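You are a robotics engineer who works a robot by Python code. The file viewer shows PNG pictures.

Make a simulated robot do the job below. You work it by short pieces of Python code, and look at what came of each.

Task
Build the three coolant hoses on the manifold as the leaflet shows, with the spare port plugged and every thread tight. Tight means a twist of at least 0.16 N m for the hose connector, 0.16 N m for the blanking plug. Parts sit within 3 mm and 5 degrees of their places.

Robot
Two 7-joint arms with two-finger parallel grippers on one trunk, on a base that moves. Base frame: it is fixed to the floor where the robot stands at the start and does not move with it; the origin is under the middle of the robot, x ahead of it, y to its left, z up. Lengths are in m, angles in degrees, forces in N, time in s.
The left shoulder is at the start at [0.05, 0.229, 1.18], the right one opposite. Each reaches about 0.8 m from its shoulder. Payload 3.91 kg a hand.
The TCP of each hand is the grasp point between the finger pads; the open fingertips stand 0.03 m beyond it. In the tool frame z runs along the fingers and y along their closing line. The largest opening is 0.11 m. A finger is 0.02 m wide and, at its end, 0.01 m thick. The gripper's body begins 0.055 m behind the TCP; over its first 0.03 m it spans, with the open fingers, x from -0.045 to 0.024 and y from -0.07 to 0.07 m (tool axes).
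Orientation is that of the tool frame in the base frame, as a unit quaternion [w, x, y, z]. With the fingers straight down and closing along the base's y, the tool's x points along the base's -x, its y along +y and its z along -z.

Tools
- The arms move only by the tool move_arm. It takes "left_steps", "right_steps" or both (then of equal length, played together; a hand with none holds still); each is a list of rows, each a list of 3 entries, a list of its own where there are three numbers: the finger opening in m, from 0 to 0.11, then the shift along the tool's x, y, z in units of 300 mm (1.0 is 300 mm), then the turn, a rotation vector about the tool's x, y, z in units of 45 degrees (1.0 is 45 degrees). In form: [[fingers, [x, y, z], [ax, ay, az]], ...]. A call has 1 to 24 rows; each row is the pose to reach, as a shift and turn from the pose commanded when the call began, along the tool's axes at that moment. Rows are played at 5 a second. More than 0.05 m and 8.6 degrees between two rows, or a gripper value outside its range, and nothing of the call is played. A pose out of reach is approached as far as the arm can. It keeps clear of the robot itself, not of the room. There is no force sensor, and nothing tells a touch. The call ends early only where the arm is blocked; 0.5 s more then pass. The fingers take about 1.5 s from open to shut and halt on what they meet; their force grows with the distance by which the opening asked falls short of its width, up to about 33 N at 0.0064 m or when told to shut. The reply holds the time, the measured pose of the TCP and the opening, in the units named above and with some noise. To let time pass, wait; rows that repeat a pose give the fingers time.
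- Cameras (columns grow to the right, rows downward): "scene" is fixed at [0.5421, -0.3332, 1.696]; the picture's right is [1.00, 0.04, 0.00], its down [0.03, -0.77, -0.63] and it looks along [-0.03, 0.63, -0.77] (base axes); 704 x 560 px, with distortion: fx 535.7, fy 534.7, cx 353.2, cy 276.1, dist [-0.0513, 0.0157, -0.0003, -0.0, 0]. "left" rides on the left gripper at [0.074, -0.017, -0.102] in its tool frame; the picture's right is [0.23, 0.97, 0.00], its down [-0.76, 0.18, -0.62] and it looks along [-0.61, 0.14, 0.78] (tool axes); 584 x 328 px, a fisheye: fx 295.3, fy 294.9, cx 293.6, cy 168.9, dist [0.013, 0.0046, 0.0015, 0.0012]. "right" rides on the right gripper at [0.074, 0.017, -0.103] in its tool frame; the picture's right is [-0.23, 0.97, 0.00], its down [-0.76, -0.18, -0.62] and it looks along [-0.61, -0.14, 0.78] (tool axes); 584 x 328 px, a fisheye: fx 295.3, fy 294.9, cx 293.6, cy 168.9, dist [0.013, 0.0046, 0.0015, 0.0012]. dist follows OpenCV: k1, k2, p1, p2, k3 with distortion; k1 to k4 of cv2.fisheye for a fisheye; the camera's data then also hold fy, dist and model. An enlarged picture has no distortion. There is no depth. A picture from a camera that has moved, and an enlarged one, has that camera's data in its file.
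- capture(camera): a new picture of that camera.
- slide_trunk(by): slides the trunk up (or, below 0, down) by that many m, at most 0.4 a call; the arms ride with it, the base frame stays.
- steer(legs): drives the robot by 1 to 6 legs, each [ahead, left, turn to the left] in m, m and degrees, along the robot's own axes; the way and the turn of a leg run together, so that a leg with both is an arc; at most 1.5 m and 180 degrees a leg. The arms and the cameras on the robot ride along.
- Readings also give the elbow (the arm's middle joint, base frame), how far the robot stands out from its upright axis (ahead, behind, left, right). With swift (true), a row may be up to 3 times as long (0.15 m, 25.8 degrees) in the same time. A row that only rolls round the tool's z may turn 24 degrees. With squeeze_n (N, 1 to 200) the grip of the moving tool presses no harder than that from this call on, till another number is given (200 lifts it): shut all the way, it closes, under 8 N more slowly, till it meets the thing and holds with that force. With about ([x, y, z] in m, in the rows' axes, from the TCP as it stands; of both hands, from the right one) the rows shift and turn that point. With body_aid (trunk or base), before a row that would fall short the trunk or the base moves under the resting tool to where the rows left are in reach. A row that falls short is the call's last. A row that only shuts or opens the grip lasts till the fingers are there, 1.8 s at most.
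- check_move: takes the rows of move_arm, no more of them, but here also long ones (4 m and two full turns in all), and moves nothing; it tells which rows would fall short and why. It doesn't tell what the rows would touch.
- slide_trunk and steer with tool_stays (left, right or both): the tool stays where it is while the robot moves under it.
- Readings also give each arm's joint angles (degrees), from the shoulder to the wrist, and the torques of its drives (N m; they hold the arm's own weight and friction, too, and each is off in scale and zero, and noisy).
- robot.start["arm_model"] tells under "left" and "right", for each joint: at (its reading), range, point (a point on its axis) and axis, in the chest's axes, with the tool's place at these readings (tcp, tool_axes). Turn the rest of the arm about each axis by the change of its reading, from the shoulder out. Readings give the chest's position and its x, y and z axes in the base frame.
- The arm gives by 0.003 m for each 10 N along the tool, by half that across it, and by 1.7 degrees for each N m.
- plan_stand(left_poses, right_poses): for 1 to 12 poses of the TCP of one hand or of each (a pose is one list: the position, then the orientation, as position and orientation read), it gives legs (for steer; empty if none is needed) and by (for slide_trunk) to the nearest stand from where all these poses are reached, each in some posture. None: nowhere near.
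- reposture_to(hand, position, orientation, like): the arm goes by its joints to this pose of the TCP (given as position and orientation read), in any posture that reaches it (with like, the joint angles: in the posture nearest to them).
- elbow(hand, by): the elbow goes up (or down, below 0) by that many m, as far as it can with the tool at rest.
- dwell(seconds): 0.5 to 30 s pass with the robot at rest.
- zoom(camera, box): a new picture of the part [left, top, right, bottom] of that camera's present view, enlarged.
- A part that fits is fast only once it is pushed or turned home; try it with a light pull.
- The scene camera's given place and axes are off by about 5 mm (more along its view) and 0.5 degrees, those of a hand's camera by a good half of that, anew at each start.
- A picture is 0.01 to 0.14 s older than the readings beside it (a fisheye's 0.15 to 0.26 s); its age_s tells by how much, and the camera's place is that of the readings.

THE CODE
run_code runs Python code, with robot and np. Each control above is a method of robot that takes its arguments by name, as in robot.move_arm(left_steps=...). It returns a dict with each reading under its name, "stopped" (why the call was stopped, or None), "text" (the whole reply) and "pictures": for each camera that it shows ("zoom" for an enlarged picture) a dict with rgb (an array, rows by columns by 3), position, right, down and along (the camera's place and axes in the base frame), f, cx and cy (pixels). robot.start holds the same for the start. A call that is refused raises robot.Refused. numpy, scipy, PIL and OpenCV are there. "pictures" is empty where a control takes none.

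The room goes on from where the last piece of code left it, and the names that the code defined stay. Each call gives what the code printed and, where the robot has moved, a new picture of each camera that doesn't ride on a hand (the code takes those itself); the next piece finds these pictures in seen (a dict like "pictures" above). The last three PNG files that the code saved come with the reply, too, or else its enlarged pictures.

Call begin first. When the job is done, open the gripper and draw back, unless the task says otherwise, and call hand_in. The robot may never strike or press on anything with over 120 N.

Request:
begin()

```text
The code runs in /workdir/runs/start0.
t: 0.0
left_position: [0.341, 0.3894, 1.1565]
left_orientation: [0.0, 0.0, 1.0, 0.001]
left_opening: 0.1103
left_joint angles: [0.2, 113.6, 16.8, 112.4, 118.3, -95.4, 27.3]
left_joint torques: [5.87, 9.18, 5.7, -2.2, 0.01, -0.06, 0.02]
left_elbow: [0.0713, 0.5123, 1.3104]
right_position: [0.4168, -0.0166, 1.0874]
right_orientation: [0.0, 0.001, 1.0, 0.0]
right_opening: 0.11
right_joint angles: [102.0, 18.0, -86.6, 96.8, -77.7, 95.6, -100.1]
right_joint torques: [11.04, 0.27, 9.77, 0.8, 0.06, -0.15, -0.06]
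right_elbow: [0.3451, -0.306, 1.2421]
trunk travel left (down, up): [-0.4, 0.103]
robot x, y, heading: [-0.0, 0.0048, -0.1]
stands out: [0.461, 0.295, 0.582, 0.36]
chest position: [-0.0006, -0.0006, 1.1805]
chest axes: [[1.0, 0.0, 0.0], [0.0, 1.0, 0.0], [0.0, 0.0, 1.0]]
at 0 s; pictures: scene
```

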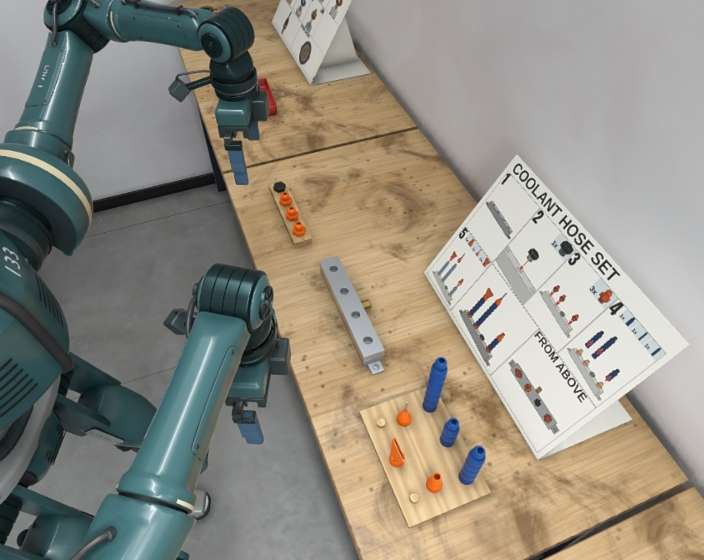

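```python
import numpy as np, cv2, json
from PIL import Image
print(robot.start.keys())
print(robot.start['arm_model'])
print([m for m in dir(robot) if not m.startswith('_')])
def sv(p,name):
    Image.fromarray(p['rgb']).save(name)
r=robot.zoom(camera='scene',box=[420,150,700,460])
print(r.keys()); print(r['text']); p=r['pictures']['zoom']; print({k:v for k,v in p.items() if k!='rgb'}, p['rgb'].shape)
sv(p,'z1.png')
r=robot.zoom(camera='scene',box=[350,345,510,535]); sv(r['pictures']['zoom'],'z2.png')
r=robot.zoom(camera='scene',box=[240,170,420,385]); sv(r['pictures']['zoom'],'z3.png')
```

```text
dict_keys(['stopped', 'text', 't', 'left_position', 'left_orientation', 'left_opening', 'left_joint angles', 'left_joint torques', 'left_elbow', 'right_position', 'right_orientation', 'right_opening', 'right_joint angles', 'right_joint torques', 'right_elbow', 'trunk travel left (down, up)', 'robot x, y, heading', 'stands out', 'chest position', 'chest axes', 'pictures', 'arm_model'])
{'left': {'at': [0.19, 113.58, 16.75, 112.44, 118.29, -95.42, 27.29], 'range': [[-66.0, 170.0], [-23.0, 147.0], [-147.0, 147.0], [2.0, 144.0], [-164.0, 164.0], [-115.0, 115.0], [-172.0, 172.0]], 'point': [[0.05, 0.1646, 0.0], [0.05, 0.229, 0.0], [0.0499, 0.3142, 0.0372], [0.0687, 0.5108, 0.1294], [0.1609, 0.4831, 0.1479], [0.3414, 0.3899, 0.1671], [0.3414, 0.3899, 0.1121]], 'axis': [[0.0, -1.0, 0.0], [1.0, 0.0, 0.0033], [0.0013, -0.9165, -0.4001], [0.2911, 0.3831, -0.8766], [-0.8848, 0.4564, -0.0944], [-0.4584, -0.8887, 0.0], [0.0, 0.0, 1.0]], 'slides': [False, False, False, False, False, False, False], 'tcp': [0.3414, 0.3899, -0.0229], 'tool_axes': [[-1.0, -0.0001, 0.0], [-0.0001, 1.0, 0.0], [0.0, 0.0, -1.0]]}, 'right': {'at': [102.01, 17.98, -86.65, 96.85, -77.72, 95.58, -100.14], 'range': [[-66.0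, 170.0], [-23.0, 147.0], [-147.0, 147.0], [2.0, 144.0], [-164.0, 164.0], [-115.0, 115.0], [-172.0, 172.0]], 'point': [[0.05, -0.1646, 0.0], [0.05, -0.229, 0.0], [0.1365, -0.2577, 0.0184], [0.3442, -0.3057, 0.0638], [0.3803, -0.2155, 0.0773], [0.4162, -0.0157, 0.097], [0.4162, -0.0157, 0.042]], 'axis': [[0.0, -1.0, 0.0], [0.208, 0.0, -0.9781], [0.9303, -0.3087, 0.1979], [-0.2253, -0.0556, 0.9727], [0.1763, 0.9796, 0.0969], [-0.9842, 0.1771, 0.0008], [-0.0008, -0.0002, -1.0]], 'slides': [False, False, False, False, False, False, False], 'tcp': [0.4161, -0.0157, -0.093], 'tool_axes': [[-1.0, 0.0011, 0.0008], [0.0011, 1.0, -0.0002], [-0.0008, -0.0002, -1.0]]}}
['Refused', 'start']
dict_keys(['stopped', 'text', '1.77 times; it has an f, cx and cy of its own', 'pictures'])
1.77 times; it has an f, cx and cy of its own
{'position': array([ 0.5421, -0.3332,  1.696 ]), 'right': array([0.9991, 0.0422, 0.    ]), 'down': array([ 0.0327, -0.7729, -0.6336]), 'along': array([-0.0268,  0.6331, -0.7736]), 'f': 949.0, 'cx': 47.4, 'cy': 228.5, 'age_s': 0.046} (563, 704, 3)
at 0 s; pictures: z1.png, z2.png, z3.png
```

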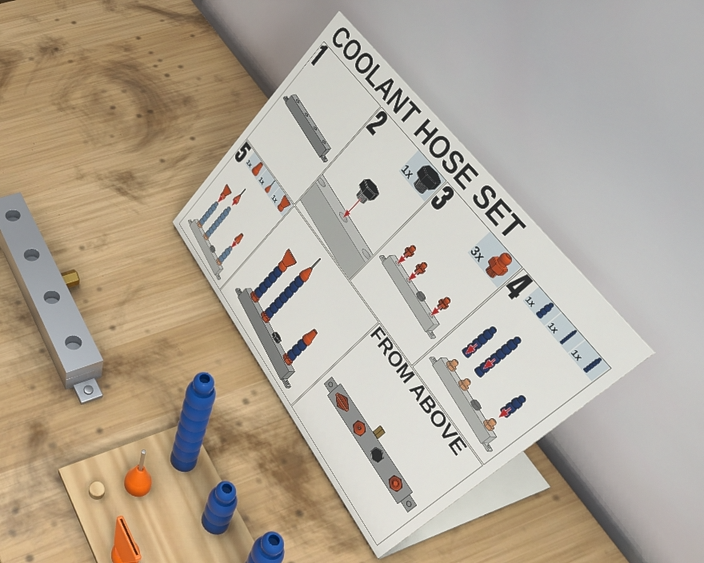

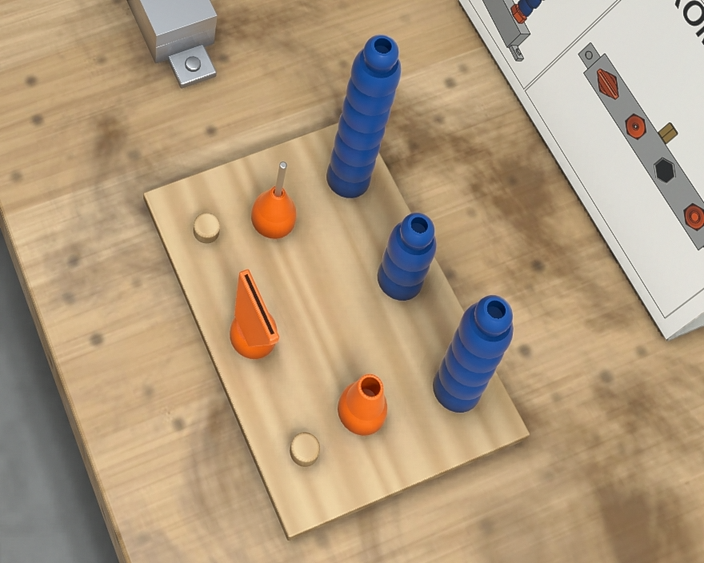

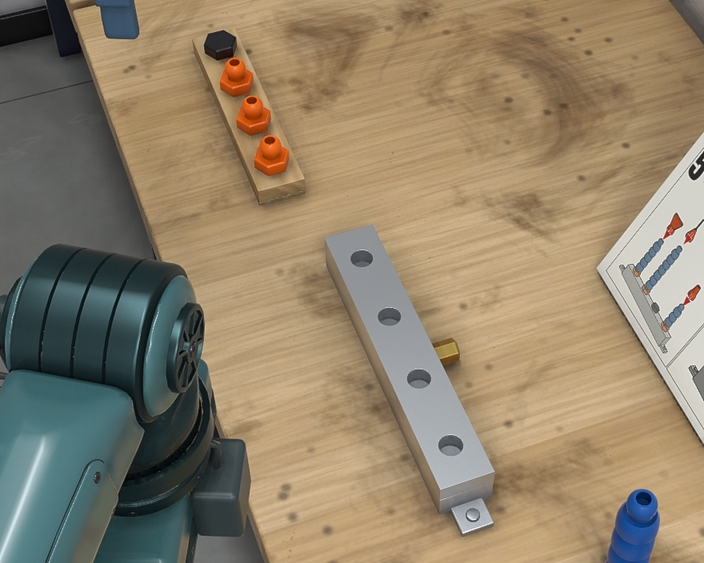

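```python
r=robot.zoom(camera='scene',box=[445,275,535,375]); sv(r['pictures']['zoom'],'z1.png')
r=robot.zoom(camera='scene',box=[490,335,580,445]); sv(r['pictures']['zoom'],'z2.png')
r=robot.zoom(camera='scene',box=[555,290,675,410]); sv(r['pictures']['zoom'],'z3.png')
```

```text
at 0 s; pictures: z1.png, z2.png, z3.png
```

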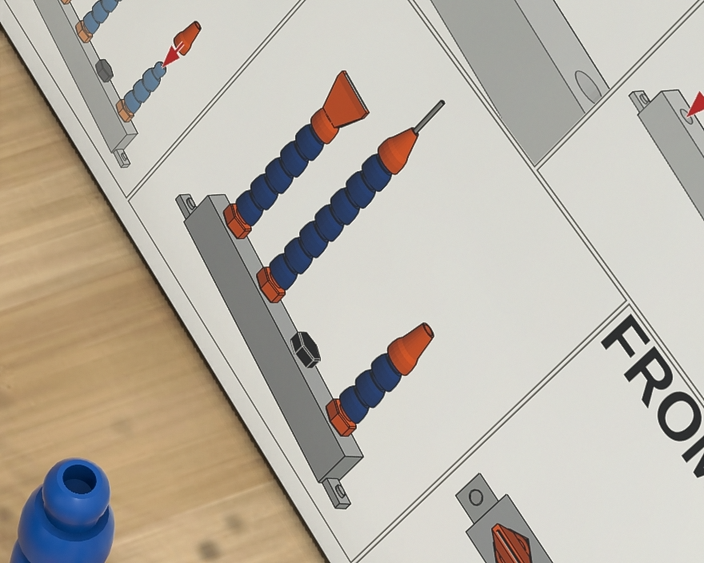

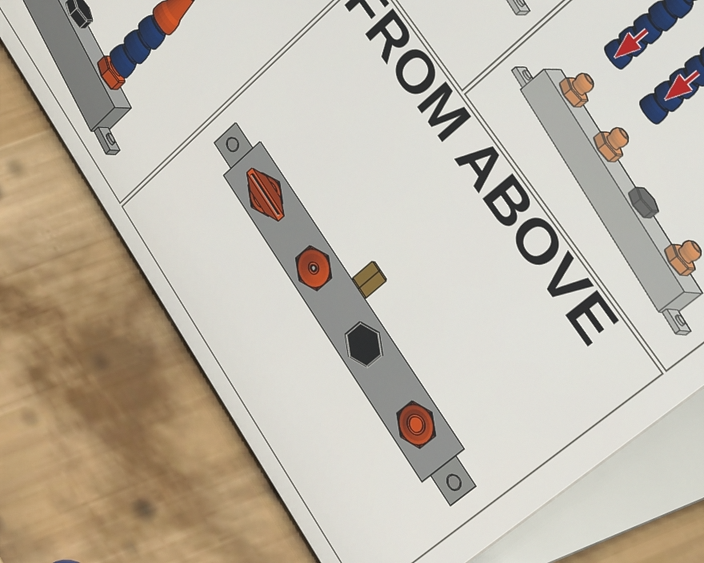

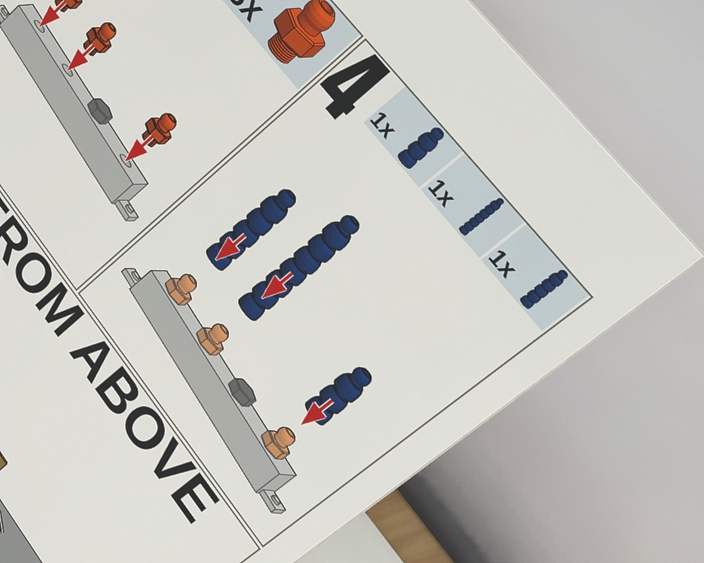

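```python
r=robot.zoom(camera='scene',box=[425,220,510,315]); sv(r['pictures']['zoom'],'z1.png')
r=robot.zoom(camera='scene',box=[490,205,620,345]); sv(r['pictures']['zoom'],'z2.png')
r=robot.zoom(camera='scene',box=[260,0,380,95]); sv(r['pictures']['zoom'],'z3.png')
```

```text
at 0 s; pictures: z1.png, z2.png, z3.png
```

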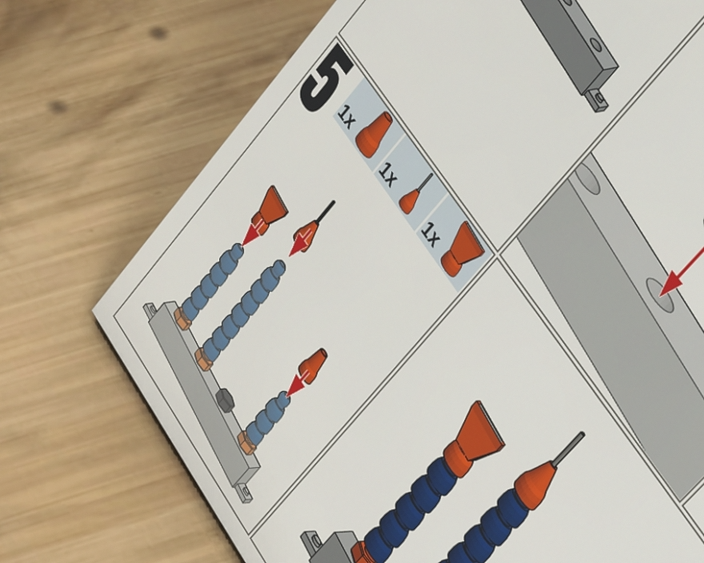

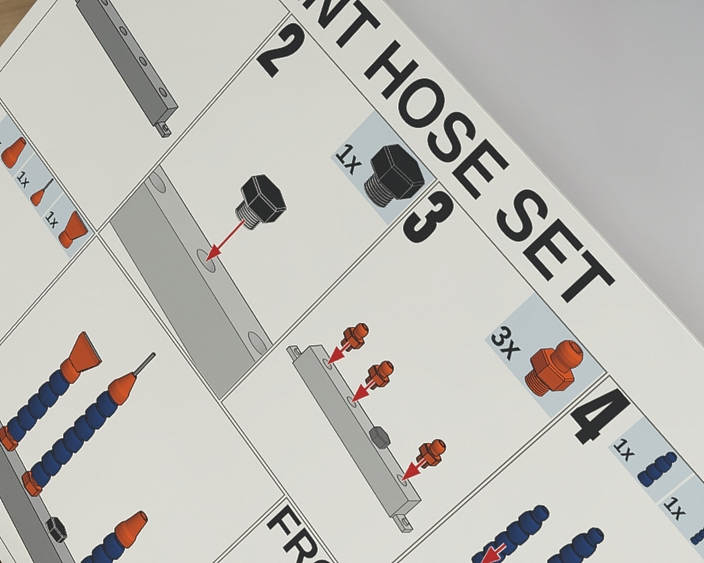

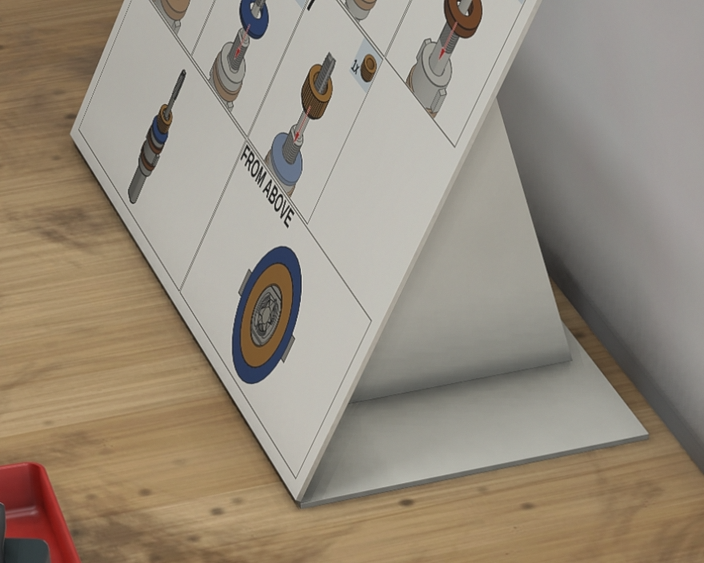

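```python
from scipy.spatial.transform import Rotation as Rot
rl=robot.capture(camera='left'); rr=robot.capture(camera='right')
print(rl['text']); print({k:v for k,v in rl['pictures']['left'].items() if k!='rgb'})
print(rl.keys())
sv(rl['pictures']['left'],'l.png'); sv(rr['pictures']['right'],'r.png')
print({k:v for k,v in robot.start['pictures']['scene'].items() if k!='rgb'})
```

```text
taken
{'position': array([0.2674, 0.3728, 1.2592]), 'right': array([-2.281e-01,  9.736e-01,  8.000e-04]), 'down': array([0.7619, 0.1779, 0.6227]), 'along': array([ 0.6062,  0.1426, -0.7825]), 'f': 295.3, 'cx': 293.6, 'cy': 168.9, 'fy': 294.9, 'dist': array([0.013 , 0.0046, 0.0015, 0.0012]), 'model': 'fisheye', 'age_s': 0.224}
dict_keys(['stopped', 'text', 'taken', 'pictures'])
{'position': array([ 0.5421, -0.3332,  1.696 ]), 'right': array([0.9991, 0.0422, 0.    ]), 'down': array([ 0.0327, -0.7729, -0.6336]), 'along': array([-0.0268,  0.6331, -0.7736]), 'f': 535.7, 'cx': 353.2, 'cy': 276.1, 'fy': 534.7, 'dist': array([-0.0513,  0.0157, -0.0003, -0.    ,  0.    ]), 'model': 'radial', 'age_s': 0.046}
at 0 s; pictures: l.png, r.png
```

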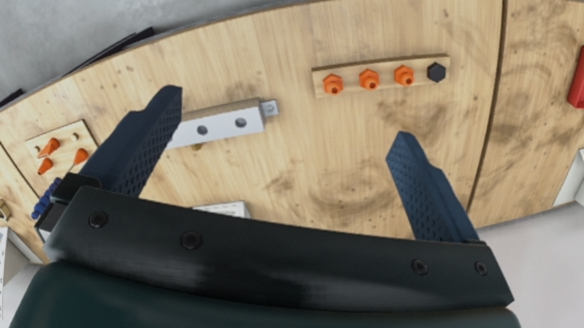

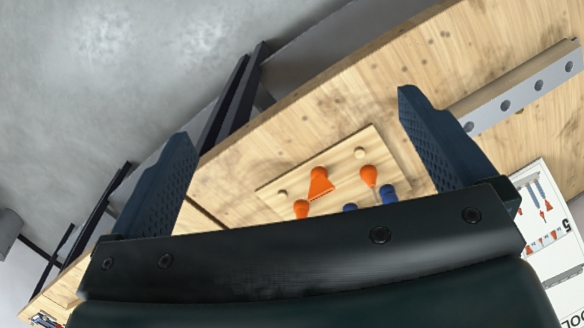

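```python
def ray(p,uv):
    u,v=uv
    fx=p['f']; fy=p.get('fy',fx)
    K=np.array([[fx,0,p['cx']],[0,fy,p['cy']],[0,0,1.]])
    pt=np.array([[[u,v]]],float)
    m=p.get('model')
    if m=='fisheye':
        x,y=cv2.fisheye.undistortPoints(pt,K,np.array(p['dist'],float))[0,0]
    elif m=='radial':
        x,y=cv2.undistortPoints(pt,K,np.array(p['dist'],float))[0,0]
    else:
        x,y=(u-p['cx'])/fx,(v-p['cy'])/fy
    d=x*np.array(p['right'])+y*np.array(p['down'])+np.array(p['along'])
    return np.array(p['position'],float),d/np.linalg.norm(d)
def proj(p,X):
    X=np.atleast_2d(np.array(X,float))-p['position']
    M=np.array([p['right'],p['down'],p['along']])
    c=X@np.linalg.inv(M)
    fx=p['f']; fy=p.get('fy',fx)
    K=np.array([[fx,0,p['cx']],[0,fy,p['cy']],[0,0,1.]])
    m=p.get('model')
    if m=='fisheye':
        o=cv2.fisheye.projectPoints(c[:,None,:].copy(),np.zeros(3),np.zeros(3),K,np.array(p['dist'],float))[0][:,0]
    elif m=='radial':
        o=cv2.projectPoints(c.copy(),np.zeros(3),np.zeros(3),K,np.array(p['dist'],float))[0][:,0]
    else:
        o=np.c_[c[:,0]/c[:,2]*fx+p['cx'],c[:,1]/c[:,2]*fy+p['cy']]
    return o if len(o)>1 else o[0]
def onz(p,uv,z):
    o,d=ray(p,uv); return o+d*(z-o[2])/d[2]
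def tri(obs):
    A=np.zeros((3,3)); b=np.zeros(3); rs=[ray(p,uv) for p,uv in obs]
    for o,d in rs:
        P=np.eye(3)-np.outer(d,d); A+=P; b+=P@o
    X=np.linalg.solve(A,b)
    res=[np.linalg.norm(np.cross(X-o,d)) for o,d in rs]
    return X,np.round(np.array(res)*1000,2)
np.set_printoptions(precision=4,suppress=True,linewidth=150)
S0=robot.start['pictures']['scene']; L0=rl['pictures']['left']; R0=rr['pictures']['right']
print('p1',tri([(S0,(334,268)),(L0,(241,123)),(R0,(569,66))]))
print('p2',tri([(S0,(344,291)),(L0,(202,130)),(R0,(538,85))]))
print('p3',tri([(S0,(355,314)),(R0,(505,105))]))
print('p4',tri([(S0,(367,339)),(R0,(469,127))]))
print('plug',tri([(S0,(280,186)),(L0,(436,72))]))
print('c1',tri([(S0,(286,194)),(L0,(404,79))]))
print('c3',tri([(S0,(299,223)),(L0,(334,89))]))
print('peg',tri([(S0,(381,422)),(L0,(75,136)),(R0,(360,153))]))
print('peg',tri([(S0,(414,497)),(L0,(38,149)),(R0,(283,194))]))
```

```text
p1 (array([0.4802, 0.3444, 0.8976]), array([5.88, 4.17, 2.03]))
p2 (array([0.5035, 0.2883, 0.8975]), array([6.43, 4.56, 2.44]))
p3 (array([0.5216, 0.2242, 0.9095]), array([1.32, 1.32]))
p4 (array([0.5447, 0.1723, 0.9098]), array([1.64, 1.64]))
plug (array([0.3386, 0.5928, 0.8854]), array([3.98, 3.98]))
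c1 (array([0.3595, 0.5419, 0.9059]), array([2.34, 2.34]))
c3 (array([0.3983, 0.4559, 0.9047]), array([3.49, 3.49]))
peg (array([0.5758, 0.0353, 0.8785]), array([4.96, 3.36, 2.14]))
peg (array([ 0.6267, -0.0813,  0.8773]), array([5.43, 4.96, 0.67]))
at 0 s; pictures: none, as the robot has not moved
```

```python
import datetime
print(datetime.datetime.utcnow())
for uv in [(232,200),(290,365),(355,555),(200,110)]:
    X=onz(S0,uv,0.865); print('edge',X, X[:2]@[np.cos(np.radians(20.7)),np.sin(np.radians(20.7))])
for uv in [(425,273),(538,459)]:
    print('leaflet',onz(S0,uv,0.865))
rs=[robot.dwell(seconds=0.5) for i in range(6)]
for r in rs: print(r['t'],r['left_position'],r['left_orientation'],r['left_joint angles'],r['left_joint torques'],r['robot x, y, heading'])
print(rs[-1]['text'])
for i in range(3):
    p=robot.capture(camera='left')['pictures']['left']; print(p['position'],p['along'])
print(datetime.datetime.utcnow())
```

```text
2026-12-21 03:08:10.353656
edge [0.2279 0.5596 0.865 ] 0.4109511613577544
edge [0.4103 0.1387 0.865 ] 0.4328204121693999
edge [ 0.5375 -0.1649  0.865 ] 0.4445384021614214
edge [0.0721 0.9139 0.865 ] 0.3905127897262667
leaflet [0.6576 0.3611 0.865 ]
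leaflet [ 0.821 -0.015  0.865]
0.5 [0.341, 0.3895, 1.1566] [0.0, 0.0, 1.0, 0.001] [0.2, 113.6, 16.7, 112.4, 118.3, -95.4, 27.3] [5.63, 9.33, 5.86, -2.38, -0.01, -0.04, 0.07] [-0.0, 0.0048, -0.1]
1.0 [0.341, 0.3894, 1.1565] [0.0, 0.0, 1.0, 0.001] [0.2, 113.6, 16.8, 112.4, 118.3, -95.4, 27.3] [5.86, 9.1, 5.52, -2.39, -0.04, -0.01, 0.03] [-0.0, 0.0048, -0.1]
1.5 [0.341, 0.3894, 1.1565] [0.0, 0.0, 1.0, 0.001] [0.2, 113.6, 16.8, 112.4, 118.3, -95.4, 27.3] [5.99, 8.82, 5.63, -2.2, -0.01, -0.03, 0.01] [-0.0, 0.0048, -0.1]
2.0 [0.341, 0.3894, 1.1565] [0.0, 0.0, 1.0, 0.001] [0.2, 113.6, 16.8, 112.4, 118.3, -95.4, 27.3] [5.95, 9.29, 5.54, -2.17, 0.02, 0.01, 0.04] [-0.0, 0.0048, -0.1]
2.5 [0.341, 0.3895, 1.1565] [0.0, 0.0, 1.0, 0.001] [0.2, 113.6, 16.8, 112.4, 118.3, -95.4, 27.3] [5.91, 9.34, 5.69, -2.18, 0.01, -0.03, 0.02] [-0.0, 0.0048, -0.1]
3.1 [0.341, 0.3895, 1.1565] [0.0, 0.0, 1.0, 0.001] [0.2, 113.6, 16.8, 112.4, 118.3, -95.4, 27.3] [6.02, 8.93, 5.48, -2.34, 0.0, -0.03, 0.06] [-0.0, 0.0048, -0.1]
t: 3.1
left_position: [0.341, 0.3895, 1.1565]
left_orientation: [0.0, 0.0, 1.0, 0.001]
left_opening: 0.1103
left_joint angles: [0.2, 113.6, 16.8, 112.4, 118.3, -95.4, 27.3]
left_joint torques: [6.02, 8.93, 5.48, -2.34, 0.0, -0.03, 0.06]
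left_elbow: [0.0713, 0.5123, 1.3104]
right_position: [0.4168, -0.0166, 1.0875]
right_orientation: [0.0, 0.001, 1.0, 0.0]
right_opening: 0.11
right_joint angles: [102.0, 18.0, -86.6, 96.8, -77.7, 95.6, -100.1]
right_joint torques: [11.37, -0.08, 9.46, 0.98, 0.02, -0.18, -0.07]
right_elbow: [0.3451, -0.306, 1.2421]
trunk travel left (down, up): [-0.4, 0.103]
robot x, y, heading: [-0.0, 0.0048, -0.1]
stands out: [0.461, 0.295, 0.582, 0.36]
chest position: [-0.0006, -0.0006, 1.1805]
chest axes: [[1.0, 0.0, 0.0], [0.0, 1.0, 0.0], [0.0, 0.0, 1.0]]
[0.2674 0.3728 1.2592] [ 0.6062  0.1427 -0.7825]
[0.2674 0.3728 1.2592] [ 0.6062  0.1427 -0.7825]
[0.2674 0.3728 1.2592] [ 0.6062  0.1427 -0.7825]
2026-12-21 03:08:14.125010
at 3 s; pictures: scene
```

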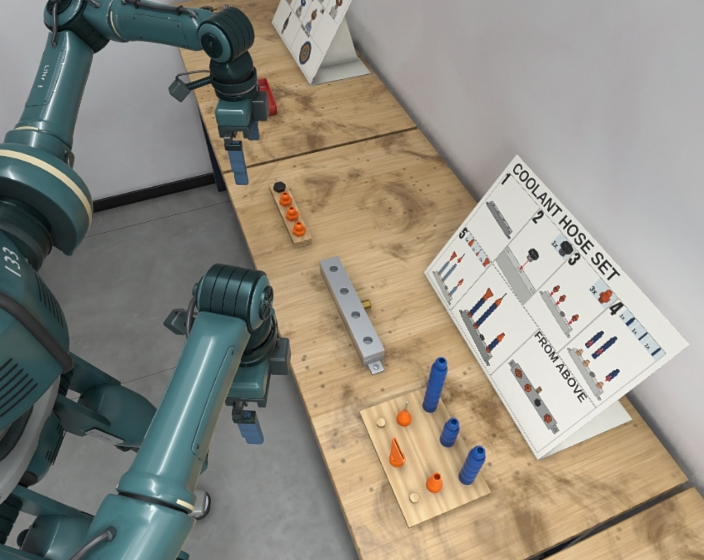

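```python
r=robot.steer(legs=[[0,0,23]])
print(r['text'])
z=robot.zoom(camera='scene',box=[40,300,380,560]); sv(z['pictures']['zoom'],'z1.png')
```

```text
t: 4.8
left_position: [0.1609, 0.493, 1.1577]
left_orientation: [0.0, -0.2, 0.98, 0.001]
left_opening: 0.1103
left_joint angles: [0.2, 113.6, 16.7, 112.5, 118.3, -95.4, 27.3]
left_joint torques: [5.45, 9.43, 6.03, -2.73, 0.01, -0.02, 0.01]
left_elbow: [-0.1382, 0.4967, 1.3082]
right_position: [0.3881, 0.1484, 1.0868]
right_orientation: [-0.001, -0.2, 0.98, 0.0]
right_opening: 0.11
right_joint angles: [102.0, 18.0, -86.7, 96.8, -77.7, 95.6, -100.1]
right_joint torques: [11.21, 0.23, 9.46, 0.96, 0.07, -0.23, -0.1]
right_elbow: [0.4346, -0.1447, 1.2458]
trunk travel left (down, up): [-0.4, 0.103]
robot x, y, heading: [0.001, 0.0027, 23.0]
stands out: [0.461, 0.295, 0.582, 0.36]
chest position: [-0.0004, -0.0008, 1.1805]
chest axes: [[0.9198, 0.3924, -0.0001], [-0.3924, 0.9198, 0.0003], [0.0002, -0.0002, 1.0]]
at 5 s; pictures: scene, z1.png
```

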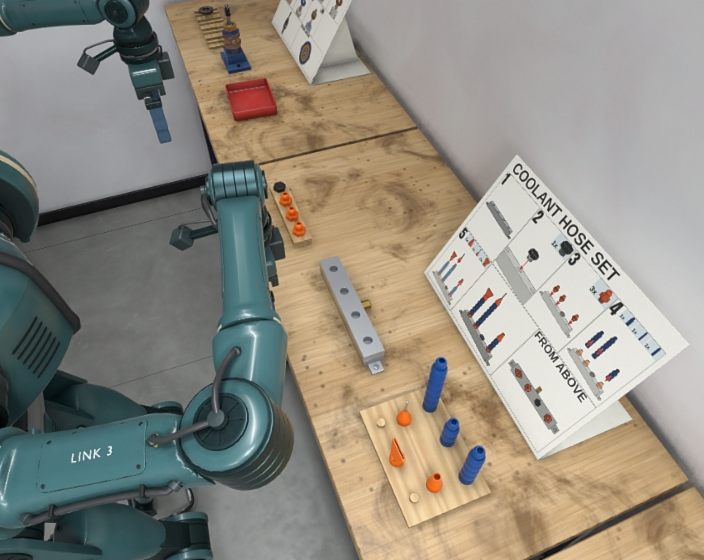

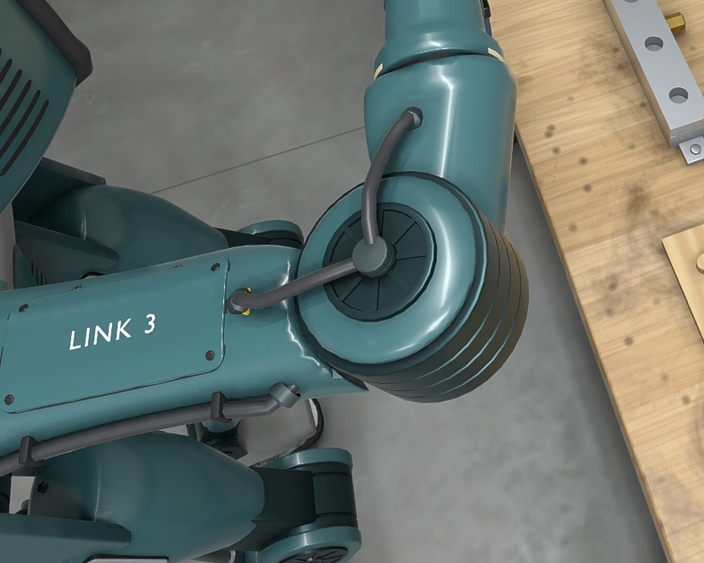

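```python
H=np.radians(23.0)
RH=Rot.from_euler('z',H).as_matrix()
def W(u,v,z): return RH@np.array([u,v,z],float)
def T(X): return RH.T@np.array(X,float)
Rd=np.diag([-1.,1,-1])
def down(yaw): return Rot.from_euler('z',H+np.radians(yaw)).as_matrix()@Rd
def q2R(q): return Rot.from_quat([q[1],q[2],q[3],q[0]]).as_matrix()
def R2q(R):
    q=Rot.from_matrix(R).as_quat(); return [float(q[3]),float(q[0]),float(q[1]),float(q[2])]
last=r
def meas(h,r=None):
    r=r or last
    return np.array(r[h+'_position']),q2R(r[h+'_orientation'])
def yawof(R):
    x=-RH.T@R[:,0]; return np.degrees(np.arctan2(x[1],x[0]))
cmd={}; opn={'left':0.11,'right':0.11}
def sync(h=None):
    for k in ([h] if h else ['left','right']): cmd[k]=meas(k)
def status(h):
    p,R=meas(h); 
    print(h,'t',last['t'],'uvz',T(p),'yaw %.2f'%yawof(R),'tilt',np.round(np.degrees((RH.T@R[:,2])[:2]),2),'open',last[h+'_opening'],'err mm',np.round(T(p-cmd[h][0])*1000,2),'\n   q',last[h+'_joint angles'],'tau',last[h+'_joint torques'])
def play(h,poses,**kw):
    # poses: list of (p,R,opening)
    global last
    for i in range(0,len(poses),24):
        ch=poses[i:i+24]; p0,R0_=cmd[h]
        rows=[[float(o),[float(a) for a in R0_.T@(p-p0)/0.3],[float(a) for a in np.degrees(Rot.from_matrix(R0_.T@R).as_rotvec())/45]] for p,R,o in ch]
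        last=robot.move_arm(**{h+'_steps':rows},**kw)
        opn[h]=ch[-1][2]
        if last['stopped']:
            print('STOPPED:',last['stopped']); sync(h); return False
        cmd[h]=(ch[-1][0],ch[-1][1])
    return True
def path(p0,R0_,p,R,o,step=0.03,astep=7.5):
    rv=Rot.from_matrix(R0_.T@R).as_rotvec()
    n=int(max(1,np.ceil(np.linalg.norm(p-p0)/step-1e-9),np.ceil(np.degrees(np.linalg.norm(rv))/astep-1e-9)))
    return [(p0+(p-p0)*k/n,R0_@Rot.from_rotvec(rv*k/n).as_matrix(),o) for k in range(1,n+1)]
def go(h,p=None,R=None,o=None,step=0.03,astep=7.5,**kw):
    p0,R0_=cmd[h]
    p=p0 if p is None else np.array(p,float); R=R0_ if R is None else R; o=opn[h] if o is None else o
    return play(h,path(p0,R0_,p,R,o,step,astep),**kw)
def chk(h,p,R):
    p0,R0_=cmd[h]
    rows=[[opn[h],[float(a) for a in R0_.T@(p-p0)/0.3],[float(a) for a in np.degrees(Rot.from_matrix(R0_.T@R).as_rotvec())/45]]]
    return robot.check_move(**{h+'_steps':rows})['text']
sync()
for uv in [(208,525),(170,412)]: print(T(onz(S0,uv,0.12)))
print(chk('right',W(0.33,-0.36,1.12),down(0)))
go('right',W(0.33,-0.36,1.12),down(0)); status('right')
last=robot.steer(legs=[[0.08,0,0]]); sync(); print(last['text'])
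```

```text
[ 0.1292 -0.0075  0.12  ]
[0.0824 0.3716 0.12  ]
every row is in reach
right t 7.6 uvz [ 0.3302 -0.3605  1.12  ] yaw 0.18 tilt [0.02 0.11] open 0.11 err mm [ 0.2  -0.48  0.  ] 
   q [103.7, 82.1, -78.0, 121.0, -74.4, 110.6, -137.9] tau [6.38, -3.23, 8.15, 0.78, -0.01, 0.08, -0.03]
t: 8.9
left_position: [0.2357, 0.5244, 1.1568]
left_orientation: [0.0, -0.2, 0.98, 0.001]
left_opening: 0.1103
left_joint angles: [0.2, 113.5, 16.6, 112.6, 118.1, -95.3, 27.4]
left_joint torques: [5.68, 9.06, 5.84, -2.29, 0.06, -0.02, 0.08]
left_elbow: [-0.0635, 0.5275, 1.3113]
right_position: [0.5182, -0.1696, 1.121]
right_orientation: [0.0, -0.201, 0.98, 0.0]
right_opening: 0.11
right_joint angles: [103.7, 81.9, -78.0, 121.0, -74.4, 110.7, -137.7]
right_joint torques: [6.53, -2.52, 8.49, 0.9, 0.07, -0.04, -0.1]
right_elbow: [0.3856, -0.4155, 1.2013]
trunk travel left (down, up): [-0.401, 0.102]
robot x, y, heading: [0.0699, 0.0358, 23.3]
stands out: [0.388, 0.295, 0.583, 0.596]
chest position: [0.0735, 0.0321, 1.1811]
chest axes: [[0.9196, 0.3928, -0.0007], [-0.3928, 0.9196, 0.0], [0.0006, 0.0003, 1.0]]
at 9 s; pictures: scene
```

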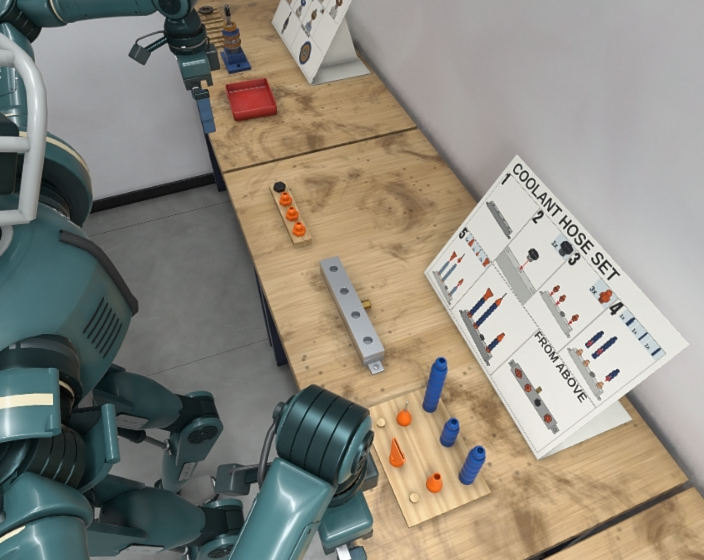

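```python
print(chk('left',W(0.572,0.04,1.02),down(0)))
go('left',W(0.55,0.25,1.10),down(0)); go('left',W(0.572,0.04,1.02),down(0)); status('left')
def cap(h):
    return robot.capture(camera=h)['pictures'][h]
def zm(h,box):
    return robot.zoom(camera=h,box=[int(round(b)) for b in box])['pictures']['zoom']
last=robot.dwell(seconds=0.5)
p=cap('left'); sv(p,'l.png')
z=zm('left',[170,40,410,200]); sv(z,'z1.png'); print({k:v for k,v in z.items() if k!='rgb'},z['rgb'].shape)
```

```text
left hand would fall short: row 1 (row 1: joint 1, 2 at its end (1 is at the shoulder); short by 0.103 m and 0.0 degrees; another posture of the arm reaches the last pose; with body_aid the robot looks for a place from which the rows are in reach)
left t 12.4 uvz [0.5589 0.144  1.0621] yaw 0.18 tilt [0.02 0.11] open 0.1103 err mm [-13.12 103.97  42.1 ] 
   q [-66.4, 146.9, 70.3, 94.7, 109.2, -82.5, 57.0] tau [13.4, 0.4, 5.87, -1.22, 0.06, 0.08, -0.06]
{'position': array([0.3972, 0.3063, 1.1628]), 'right': array([-0.5928,  0.8053, -0.0001]), 'down': array([0.6298, 0.4637, 0.6233]), 'along': array([ 0.502 ,  0.3695, -0.782 ]), 'f': 635.5, 'cx': 301.6, 'cy': 413.7, 'age_s': 0.202} (584, 584, 3)
at 13 s; pictures: scene, l.png, z1.png
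```

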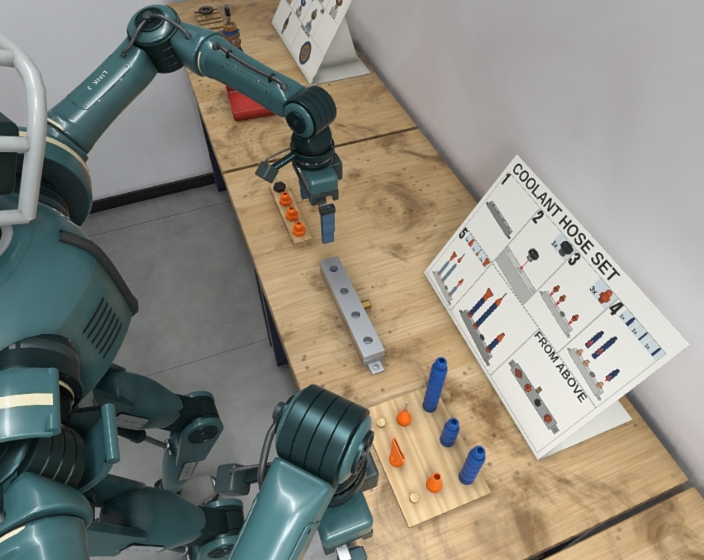

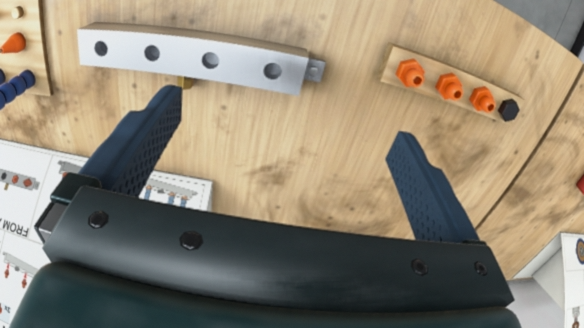

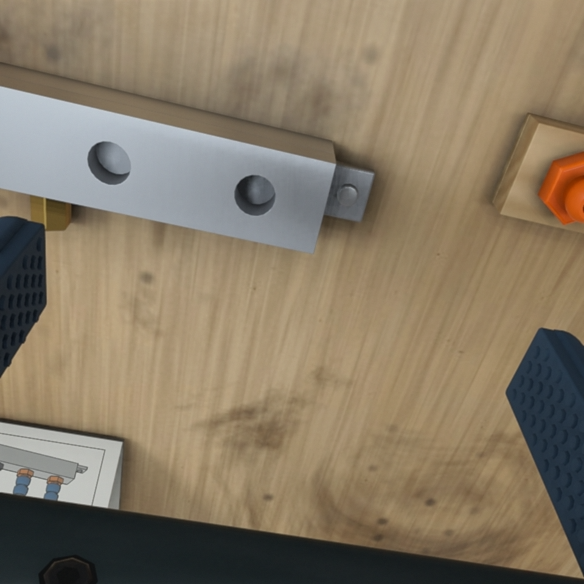

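```python
print(last['text'])
from scipy.optimize import least_squares
AM=robot.start['arm_model']
def fk(h,q,full=False):
    m=AM[h]; R=np.eye(3); t=np.zeros(3); pts=[];axs=[]
    for i in range(7):
        a=np.array(m['axis'][i]); a=a/np.linalg.norm(a); c=np.array(m['point'][i])
        pts.append(R@c+t); axs.append(R@a)
        Ri=Rot.from_rotvec(a*np.radians(q[i]-m['at'][i])).as_matrix()
        t=t+R@(c-Ri@c); R=R@Ri
    C=np.array(last['chest axes']).T; c0=np.array(last['chest position'])
    p=C@(R@np.array(m['tcp'])+t)+c0; Rt=C@R@np.array(m['tool_axes']).T
    if full: return p,Rt,np.array([C@x+c0 for x in pts]),np.array([C@x for x in axs])
    return p,Rt
def ik(h,p,R,q0,w=1e-4):
    rg=np.array(AM[h]['range'])
    def f(q):
        pp,RR=fk(h,q); return np.r_[(pp-p)*10,Rot.from_matrix(RR.T@R).as_rotvec(),w*np.radians(q-q0)]
    s=least_squares(f,np.clip(q0,rg[:,0]+1,rg[:,1]-1),bounds=(rg[:,0],rg[:,1]))
    return s.x,np.linalg.norm(s.fun[:6])
print(T(fk('left',last['left_joint angles'])[0]))
rng=np.random.default_rng(0); rg=np.array(AM['left']['range'])
sol=[]
for i in range(40):
    q,e=ik('left',W(0.572,0.04,0.93),down(0),rng.uniform(rg[:,0],rg[:,1]))
    if e<1e-3: sol.append((np.min(np.minimum(q-rg[:,0],rg[:,1]-q)[:6]),q))
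for m,q in sorted(sol,key=lambda x:-x[0]): print(round(m),np.round(q),T(fk('left',q,True)[2][3]))
```

```text
t: 12.9
left_position: [0.458, 0.351, 1.0621]
left_orientation: [0.0, -0.2, 0.98, 0.001]
left_opening: 0.1103
left_joint angles: [-66.3, 146.9, 70.2, 94.7, 109.2, -82.4, 56.9]
left_joint torques: [13.54, 0.24, 5.95, -1.67, 0.0, -0.03, 0.04]
left_elbow: [0.2002, 0.5024, 1.2836]
right_position: [0.5182, -0.1697, 1.1213]
right_orientation: [0.0, -0.201, 0.98, 0.0]
right_opening: 0.11
right_joint angles: [103.7, 81.9, -78.0, 121.1, -74.4, 110.7, -137.7]
right_joint torques: [5.89, -2.98, 8.2, 0.75, 0.12, -0.15, -0.06]
right_elbow: [0.3873, -0.4128, 1.2003]
trunk travel left (down, up): [-0.401, 0.102]
robot x, y, heading: [0.0703, 0.036, 23.3]
stands out: [0.526, 0.295, 0.452, 0.596]
chest position: [0.0738, 0.0321, 1.1819]
chest axes: [[0.9196, 0.3929, 0.0], [-0.3929, 0.9196, 0.0], [0.0, 0.0, 1.0]]
[0.5592 0.1447 1.0615]
38 [  94.   15. -108.   83.  -83.   74. -115.] [0.4332 0.2947 1.1995]
38 [  95.   15. -109.   83.  -83.   74. -115.] [0.4333 0.2938 1.2021]
38 [  95.   15. -109.   83.  -83.   74. -115.] [0.4333 0.2938 1.2023]
37 [  91.   16. -102.   82.   92.  -78.   66.] [0.4327 0.2995 1.1807]
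34 [  98.   14. -113.   82.  101.  -70.   65.] [0.433  0.2879 1.2181]
34 [  87.   17.  -97.   83.  -92.   81. -114.] [0.4316 0.3021 1.1648]
22 [ 106.   10. -125.   83.  -67.   61. -118.] [0.4293 0.2668 1.2563]
10 [  64.   13.  -63.   82.   61. -105.   59.] [0.408  0.2832 1.054 ]
7 [  60.   11.  -58.   82.   56. -108.   57.] [0.4014 0.2734 1.0373]
6 [  60.   11.  -57.   82.   55. -109.   57.] [0.4007 0.2723 1.0357]
4 [  58.    9.  -54.   83. -128.  111. -125.] [0.3965 0.2655 1.0264]
3 [  56.    8.  -51.   83.   49. -112.   54.] [0.3927 0.2592 1.0189]
2 [ 117.   -1. -145.   82.  137.  -48.   50.] [0.4128 0.2112 1.309 ]
0 [  53.    6.  -47.   83.   44. -115.   51.] [0.386  0.2474 1.0069]
0 [  53.    6.  -47.   83.   43. -115.   51.] [0.3858 0.247  1.0065]
at 13 s; pictures: none, as the robot has not moved
```

```python
def play(h,poses,**kw):
    global last
    for i in range(0,len(poses),24):
        ch=poses[i:i+24]; p0,R0_=cmd[h]
        rows=[[float(o),[float(a) for a in R0_.T@(p-p0)/0.3],[float(a) for a in np.degrees(Rot.from_matrix(R0_.T@R).as_rotvec())/45]] for p,R,o in ch]
        last=robot.move_arm(**{h+'_steps':rows},**kw)
        opn[h]=ch[-1][2]
        extra=[l for l in last['text'].split('\n') if not l.startswith(('t:','left_','right_','trunk travel','robot x','stands out','chest '))]
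        if extra: print('NOTE:',extra)
        if last['stopped'] or any('short' in l for l in extra):
            print('STOPPED:',last['stopped']); sync(h); raise RuntimeError('move stopped')
        cmd[h]=(ch[-1][0],ch[-1][1])
    return True
sync()
go('left',W(0.50,0.28,1.18),down(0)); status('left')
q,e=ik('left',W(0.50,0.25,1.18),down(0),np.array([95,15,-109,83,97,-74,65.])); print(q,e)
last=robot.reposture_to(hand='left',position=list(map(float,W(0.50,0.25,1.18))),orientation=R2q(down(0)),like=list(map(float,q)))
print(last['text']); sync(); status('left')
```

```text
NOTE: ["left joints allow a turn about the tool's z of: [220.0, -140.0]"]
left t 14.7 uvz [0.5017 0.2812 1.1795] yaw 0.07 tilt [ 0.16 -0.38] open 0.1103 err mm [ 1.67  1.24 -0.5 ] 
   q [-42.7, 126.2, 63.2, 100.9, 118.2, -97.6, 42.5] tau [9.64, 4.97, 5.69, -2.44, 0.05, -0.06, 0.01]
[ 124.4204   51.9522  -99.554   101.503   114.3496 -103.1053   50.4581] 5.071467043153354e-09
t: 20.4
left_position: [0.3643, 0.4247, 1.1786]
left_orientation: [0.0, -0.2, 0.98, -0.002]
left_opening: 0.1103
left_joint angles: [120.3, 52.3, -94.4, 101.5, 112.6, -105.3, 51.5]
left_joint torques: [11.47, -3.01, 5.84, -1.82, -0.1, -0.13, 0.14]
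left_elbow: [0.1004, 0.5469, 1.2805]
right_position: [0.5182, -0.1697, 1.1214]
right_orientation: [0.0, -0.201, 0.98, 0.0]
right_opening: 0.11
right_joint angles: [104.2, 81.9, -78.4, 121.0, -74.3, 110.7, -137.7]
right_joint torques: [6.69, -2.98, 8.35, 1.06, 0.08, -0.15, -0.06]
right_elbow: [0.3841, -0.4127, 1.201]
trunk travel left (down, up): [-0.401, 0.102]
robot x, y, heading: [0.0703, 0.036, 23.3]
stands out: [0.469, 0.295, 0.526, 0.596]
chest position: [0.0747, 0.032, 1.1804]
chest axes: [[0.9196, 0.3928, 0.0], [-0.3928, 0.9196, 0.0], [0.0, 0.0, 1.0]]
left t 20.4 uvz [0.5013 0.2486 1.1786] yaw 0.07 tilt [-0.05 -0.22] open 0.1103 err mm [0. 0. 0.] 
   q [120.3, 52.3, -94.4, 101.5, 112.6, -105.3, 51.5] tau [11.47, -3.01, 5.84, -1.82, -0.1, -0.13, 0.14]
at 20 s; pictures: scene
```

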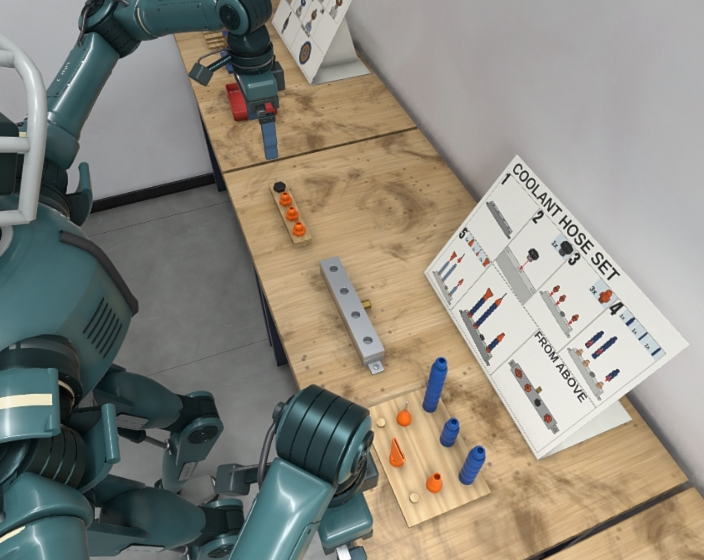

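```python
cmd['left']=(W(0.50,0.25,1.18),down(0))
c=chk('left',W(0.572,0.04,1.0),down(0)); print(c)
if 'every row' in c:
    go('left',W(0.572,0.04,1.0),down(0)); status('left')
    last=robot.dwell(seconds=0.5); status('left')
    p=cap('left'); sv(p,'l.png')
    z=zm('left',[190,0,410,220]); sv(z,'z1.png')
```

```text
every row is in reach
NOTE: ["left joints allow a turn about the tool's z of: [230.0, -110.0]"]
left t 22.8 uvz [0.5718 0.0396 1.    ] yaw 0.07 tilt [-0.14 -0.09] open 0.1103 err mm [-0.16 -0.39  0.  ] 
   q [100.0, 16.6, -102.7, 83.3, 100.9, -81.6, 64.8] tau [14.24, 0.97, 6.39, -0.71, -0.07, 0.08, 0.08]
left t 23.3 uvz [0.5716 0.0398 1.0001] yaw 0.07 tilt [-0.14 -0.09] open 0.1103 err mm [-0.4  -0.18  0.1 ] 
   q [100.0, 16.8, -102.7, 83.5, 100.9, -81.5, 64.8] tau [14.89, 1.0, 6.66, -0.62, 0.0, -0.02, 0.01]
at 23 s; pictures: scene, l.png, z1.png
```

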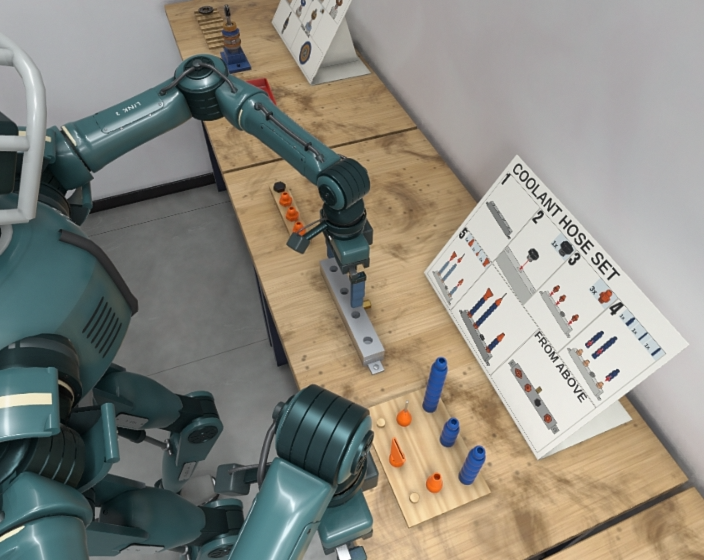

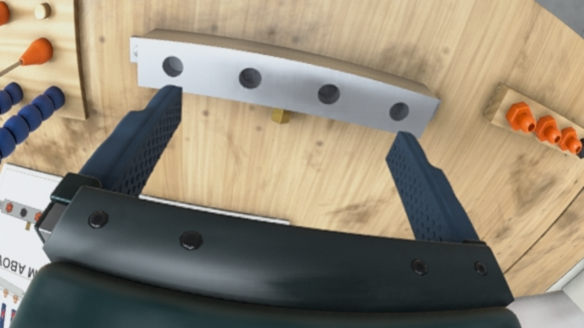

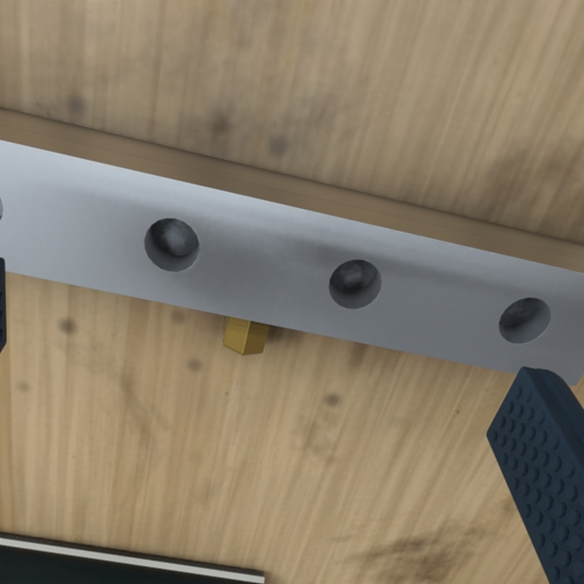

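```python
def play(h,poses,**kw):
    global last
    for i in range(0,len(poses),24):
        ch=poses[i:i+24]; p0,R0_=cmd[h]
        rows=[[float(o),[float(a) for a in R0_.T@(p-p0)/0.3],[float(a) for a in np.degrees(Rot.from_matrix(R0_.T@R).as_rotvec())/45]] for p,R,o in ch]
        last=robot.move_arm(**{h+'_steps':rows},**kw)
        opn[h]=ch[-1][2]
        extra=[l for l in last['text'].split('\n') if not l.startswith(('t:','left_','right_','trunk travel','robot x','stands out','chest ','left joints allow','right joints allow'))]
        if extra: print('NOTE:',extra)
        if last['stopped'] or any('short' in l for l in extra):
            print('STOPPED:',last['stopped']); sync(h); raise RuntimeError('move stopped')
        cmd[h]=(ch[-1][0],ch[-1][1])
    return True
def wait(s=0.5):
    global last
    last=robot.dwell(seconds=s); return last
def zoom_at(h,X,half=28,p=None):
    p=p or cap(h); c=proj(p,X); Hh,Ww=p['rgb'].shape[:2]
    if not(5<c[0]<Ww-5 and 5<c[1]<Hh-5): return None
    b=[max(0,c[0]-half),max(0,c[1]-half),min(Ww,c[0]+half),min(Hh,c[1]+half)]
    return zm(h,b)
ports0=[W(0.576,0.129-0.06*i,0.905) for i in range(4)]
p=cap('left')
ports0=[onz(p,uv,0.903) for uv in [(399,111),(329,94),(250,78),(172,66)]]
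print([T(x) for x in ports0])
def tiltR(yaw,au,av): return Rot.from_rotvec(RH@np.radians([au,av,0])).as_matrix()@down(yaw)
views=[]
def takeview(h,pts,store):
    wait(0.6); p=cap(h)
    store.append(dict(p=p,z=[zoom_at(h,X,36,p) for X in pts],r=last,cmd=cmd[h]))
for (u,v,z_,yaw,au,av) in [(0.572,0.04,1.0,0,0,0),(0.572,0.04,0.97,0,0,0),(0.572,0.04,0.98,45,0,0),(0.572,0.04,0.98,90,0,0),(0.572,0.04,0.99,0,0,0),(0.572,0.04,0.99,0,0,-18),(0.572,0.04,0.99,0,0,15),(0.572,0.04,0.99,0,-15,0),(0.572,0.04,0.99,0,15,0),(0.572,0.04,0.98,-45,0,0),(0.572,0.04,0.98,-90,0,0),(0.572,0.04,0.98,-135,0,0),(0.572,0.04,0.98,-180,0,0),(0.572,0.04,1.02,-180,0,0),(0.572,0.04,1.02,-90,0,0)]:
    go('left',W(u,v,z_),tiltR(yaw,au,av)); takeview('left',ports0,views)
status('left')
def mosaic(ims,ncol,size=None):
    ims=[cv2.resize(i,size,interpolation=cv2.INTER_AREA) if size else i for i in ims]
    while len(ims)%ncol: ims.append(np.zeros_like(ims[0]))
    return np.vstack([np.hstack(ims[i:i+ncol]) for i in range(0,len(ims),ncol)])
Image.fromarray(mosaic([v['p']['rgb'] for v in views],3,(438,246))).save('m.png')
print(views[0]['z'][1]['rgb'].shape,views[0]['z'][1]['f'])
```

```text
[array([0.5774, 0.1261, 0.903 ]), array([0.5783, 0.0684, 0.903 ]), array([0.5789, 0.01  , 0.903 ]), array([ 0.5795, -0.0488,  0.903 ])]
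left t 53.9 uvz [0.5719 0.0421 1.02  ] yaw -90.16 tilt [0.13 0.22] open 0.1103 err mm [-0.09  2.08  0.  ] 
   q [100.9, 17.2, -99.9, 83.5, 101.0, -84.8, -25.3] tau [14.76, 0.18, 6.39, -0.84, 0.0, -0.06, 0.01]
(584, 584, 3) 2167.7
at 54 s; pictures: scene, m.png
```

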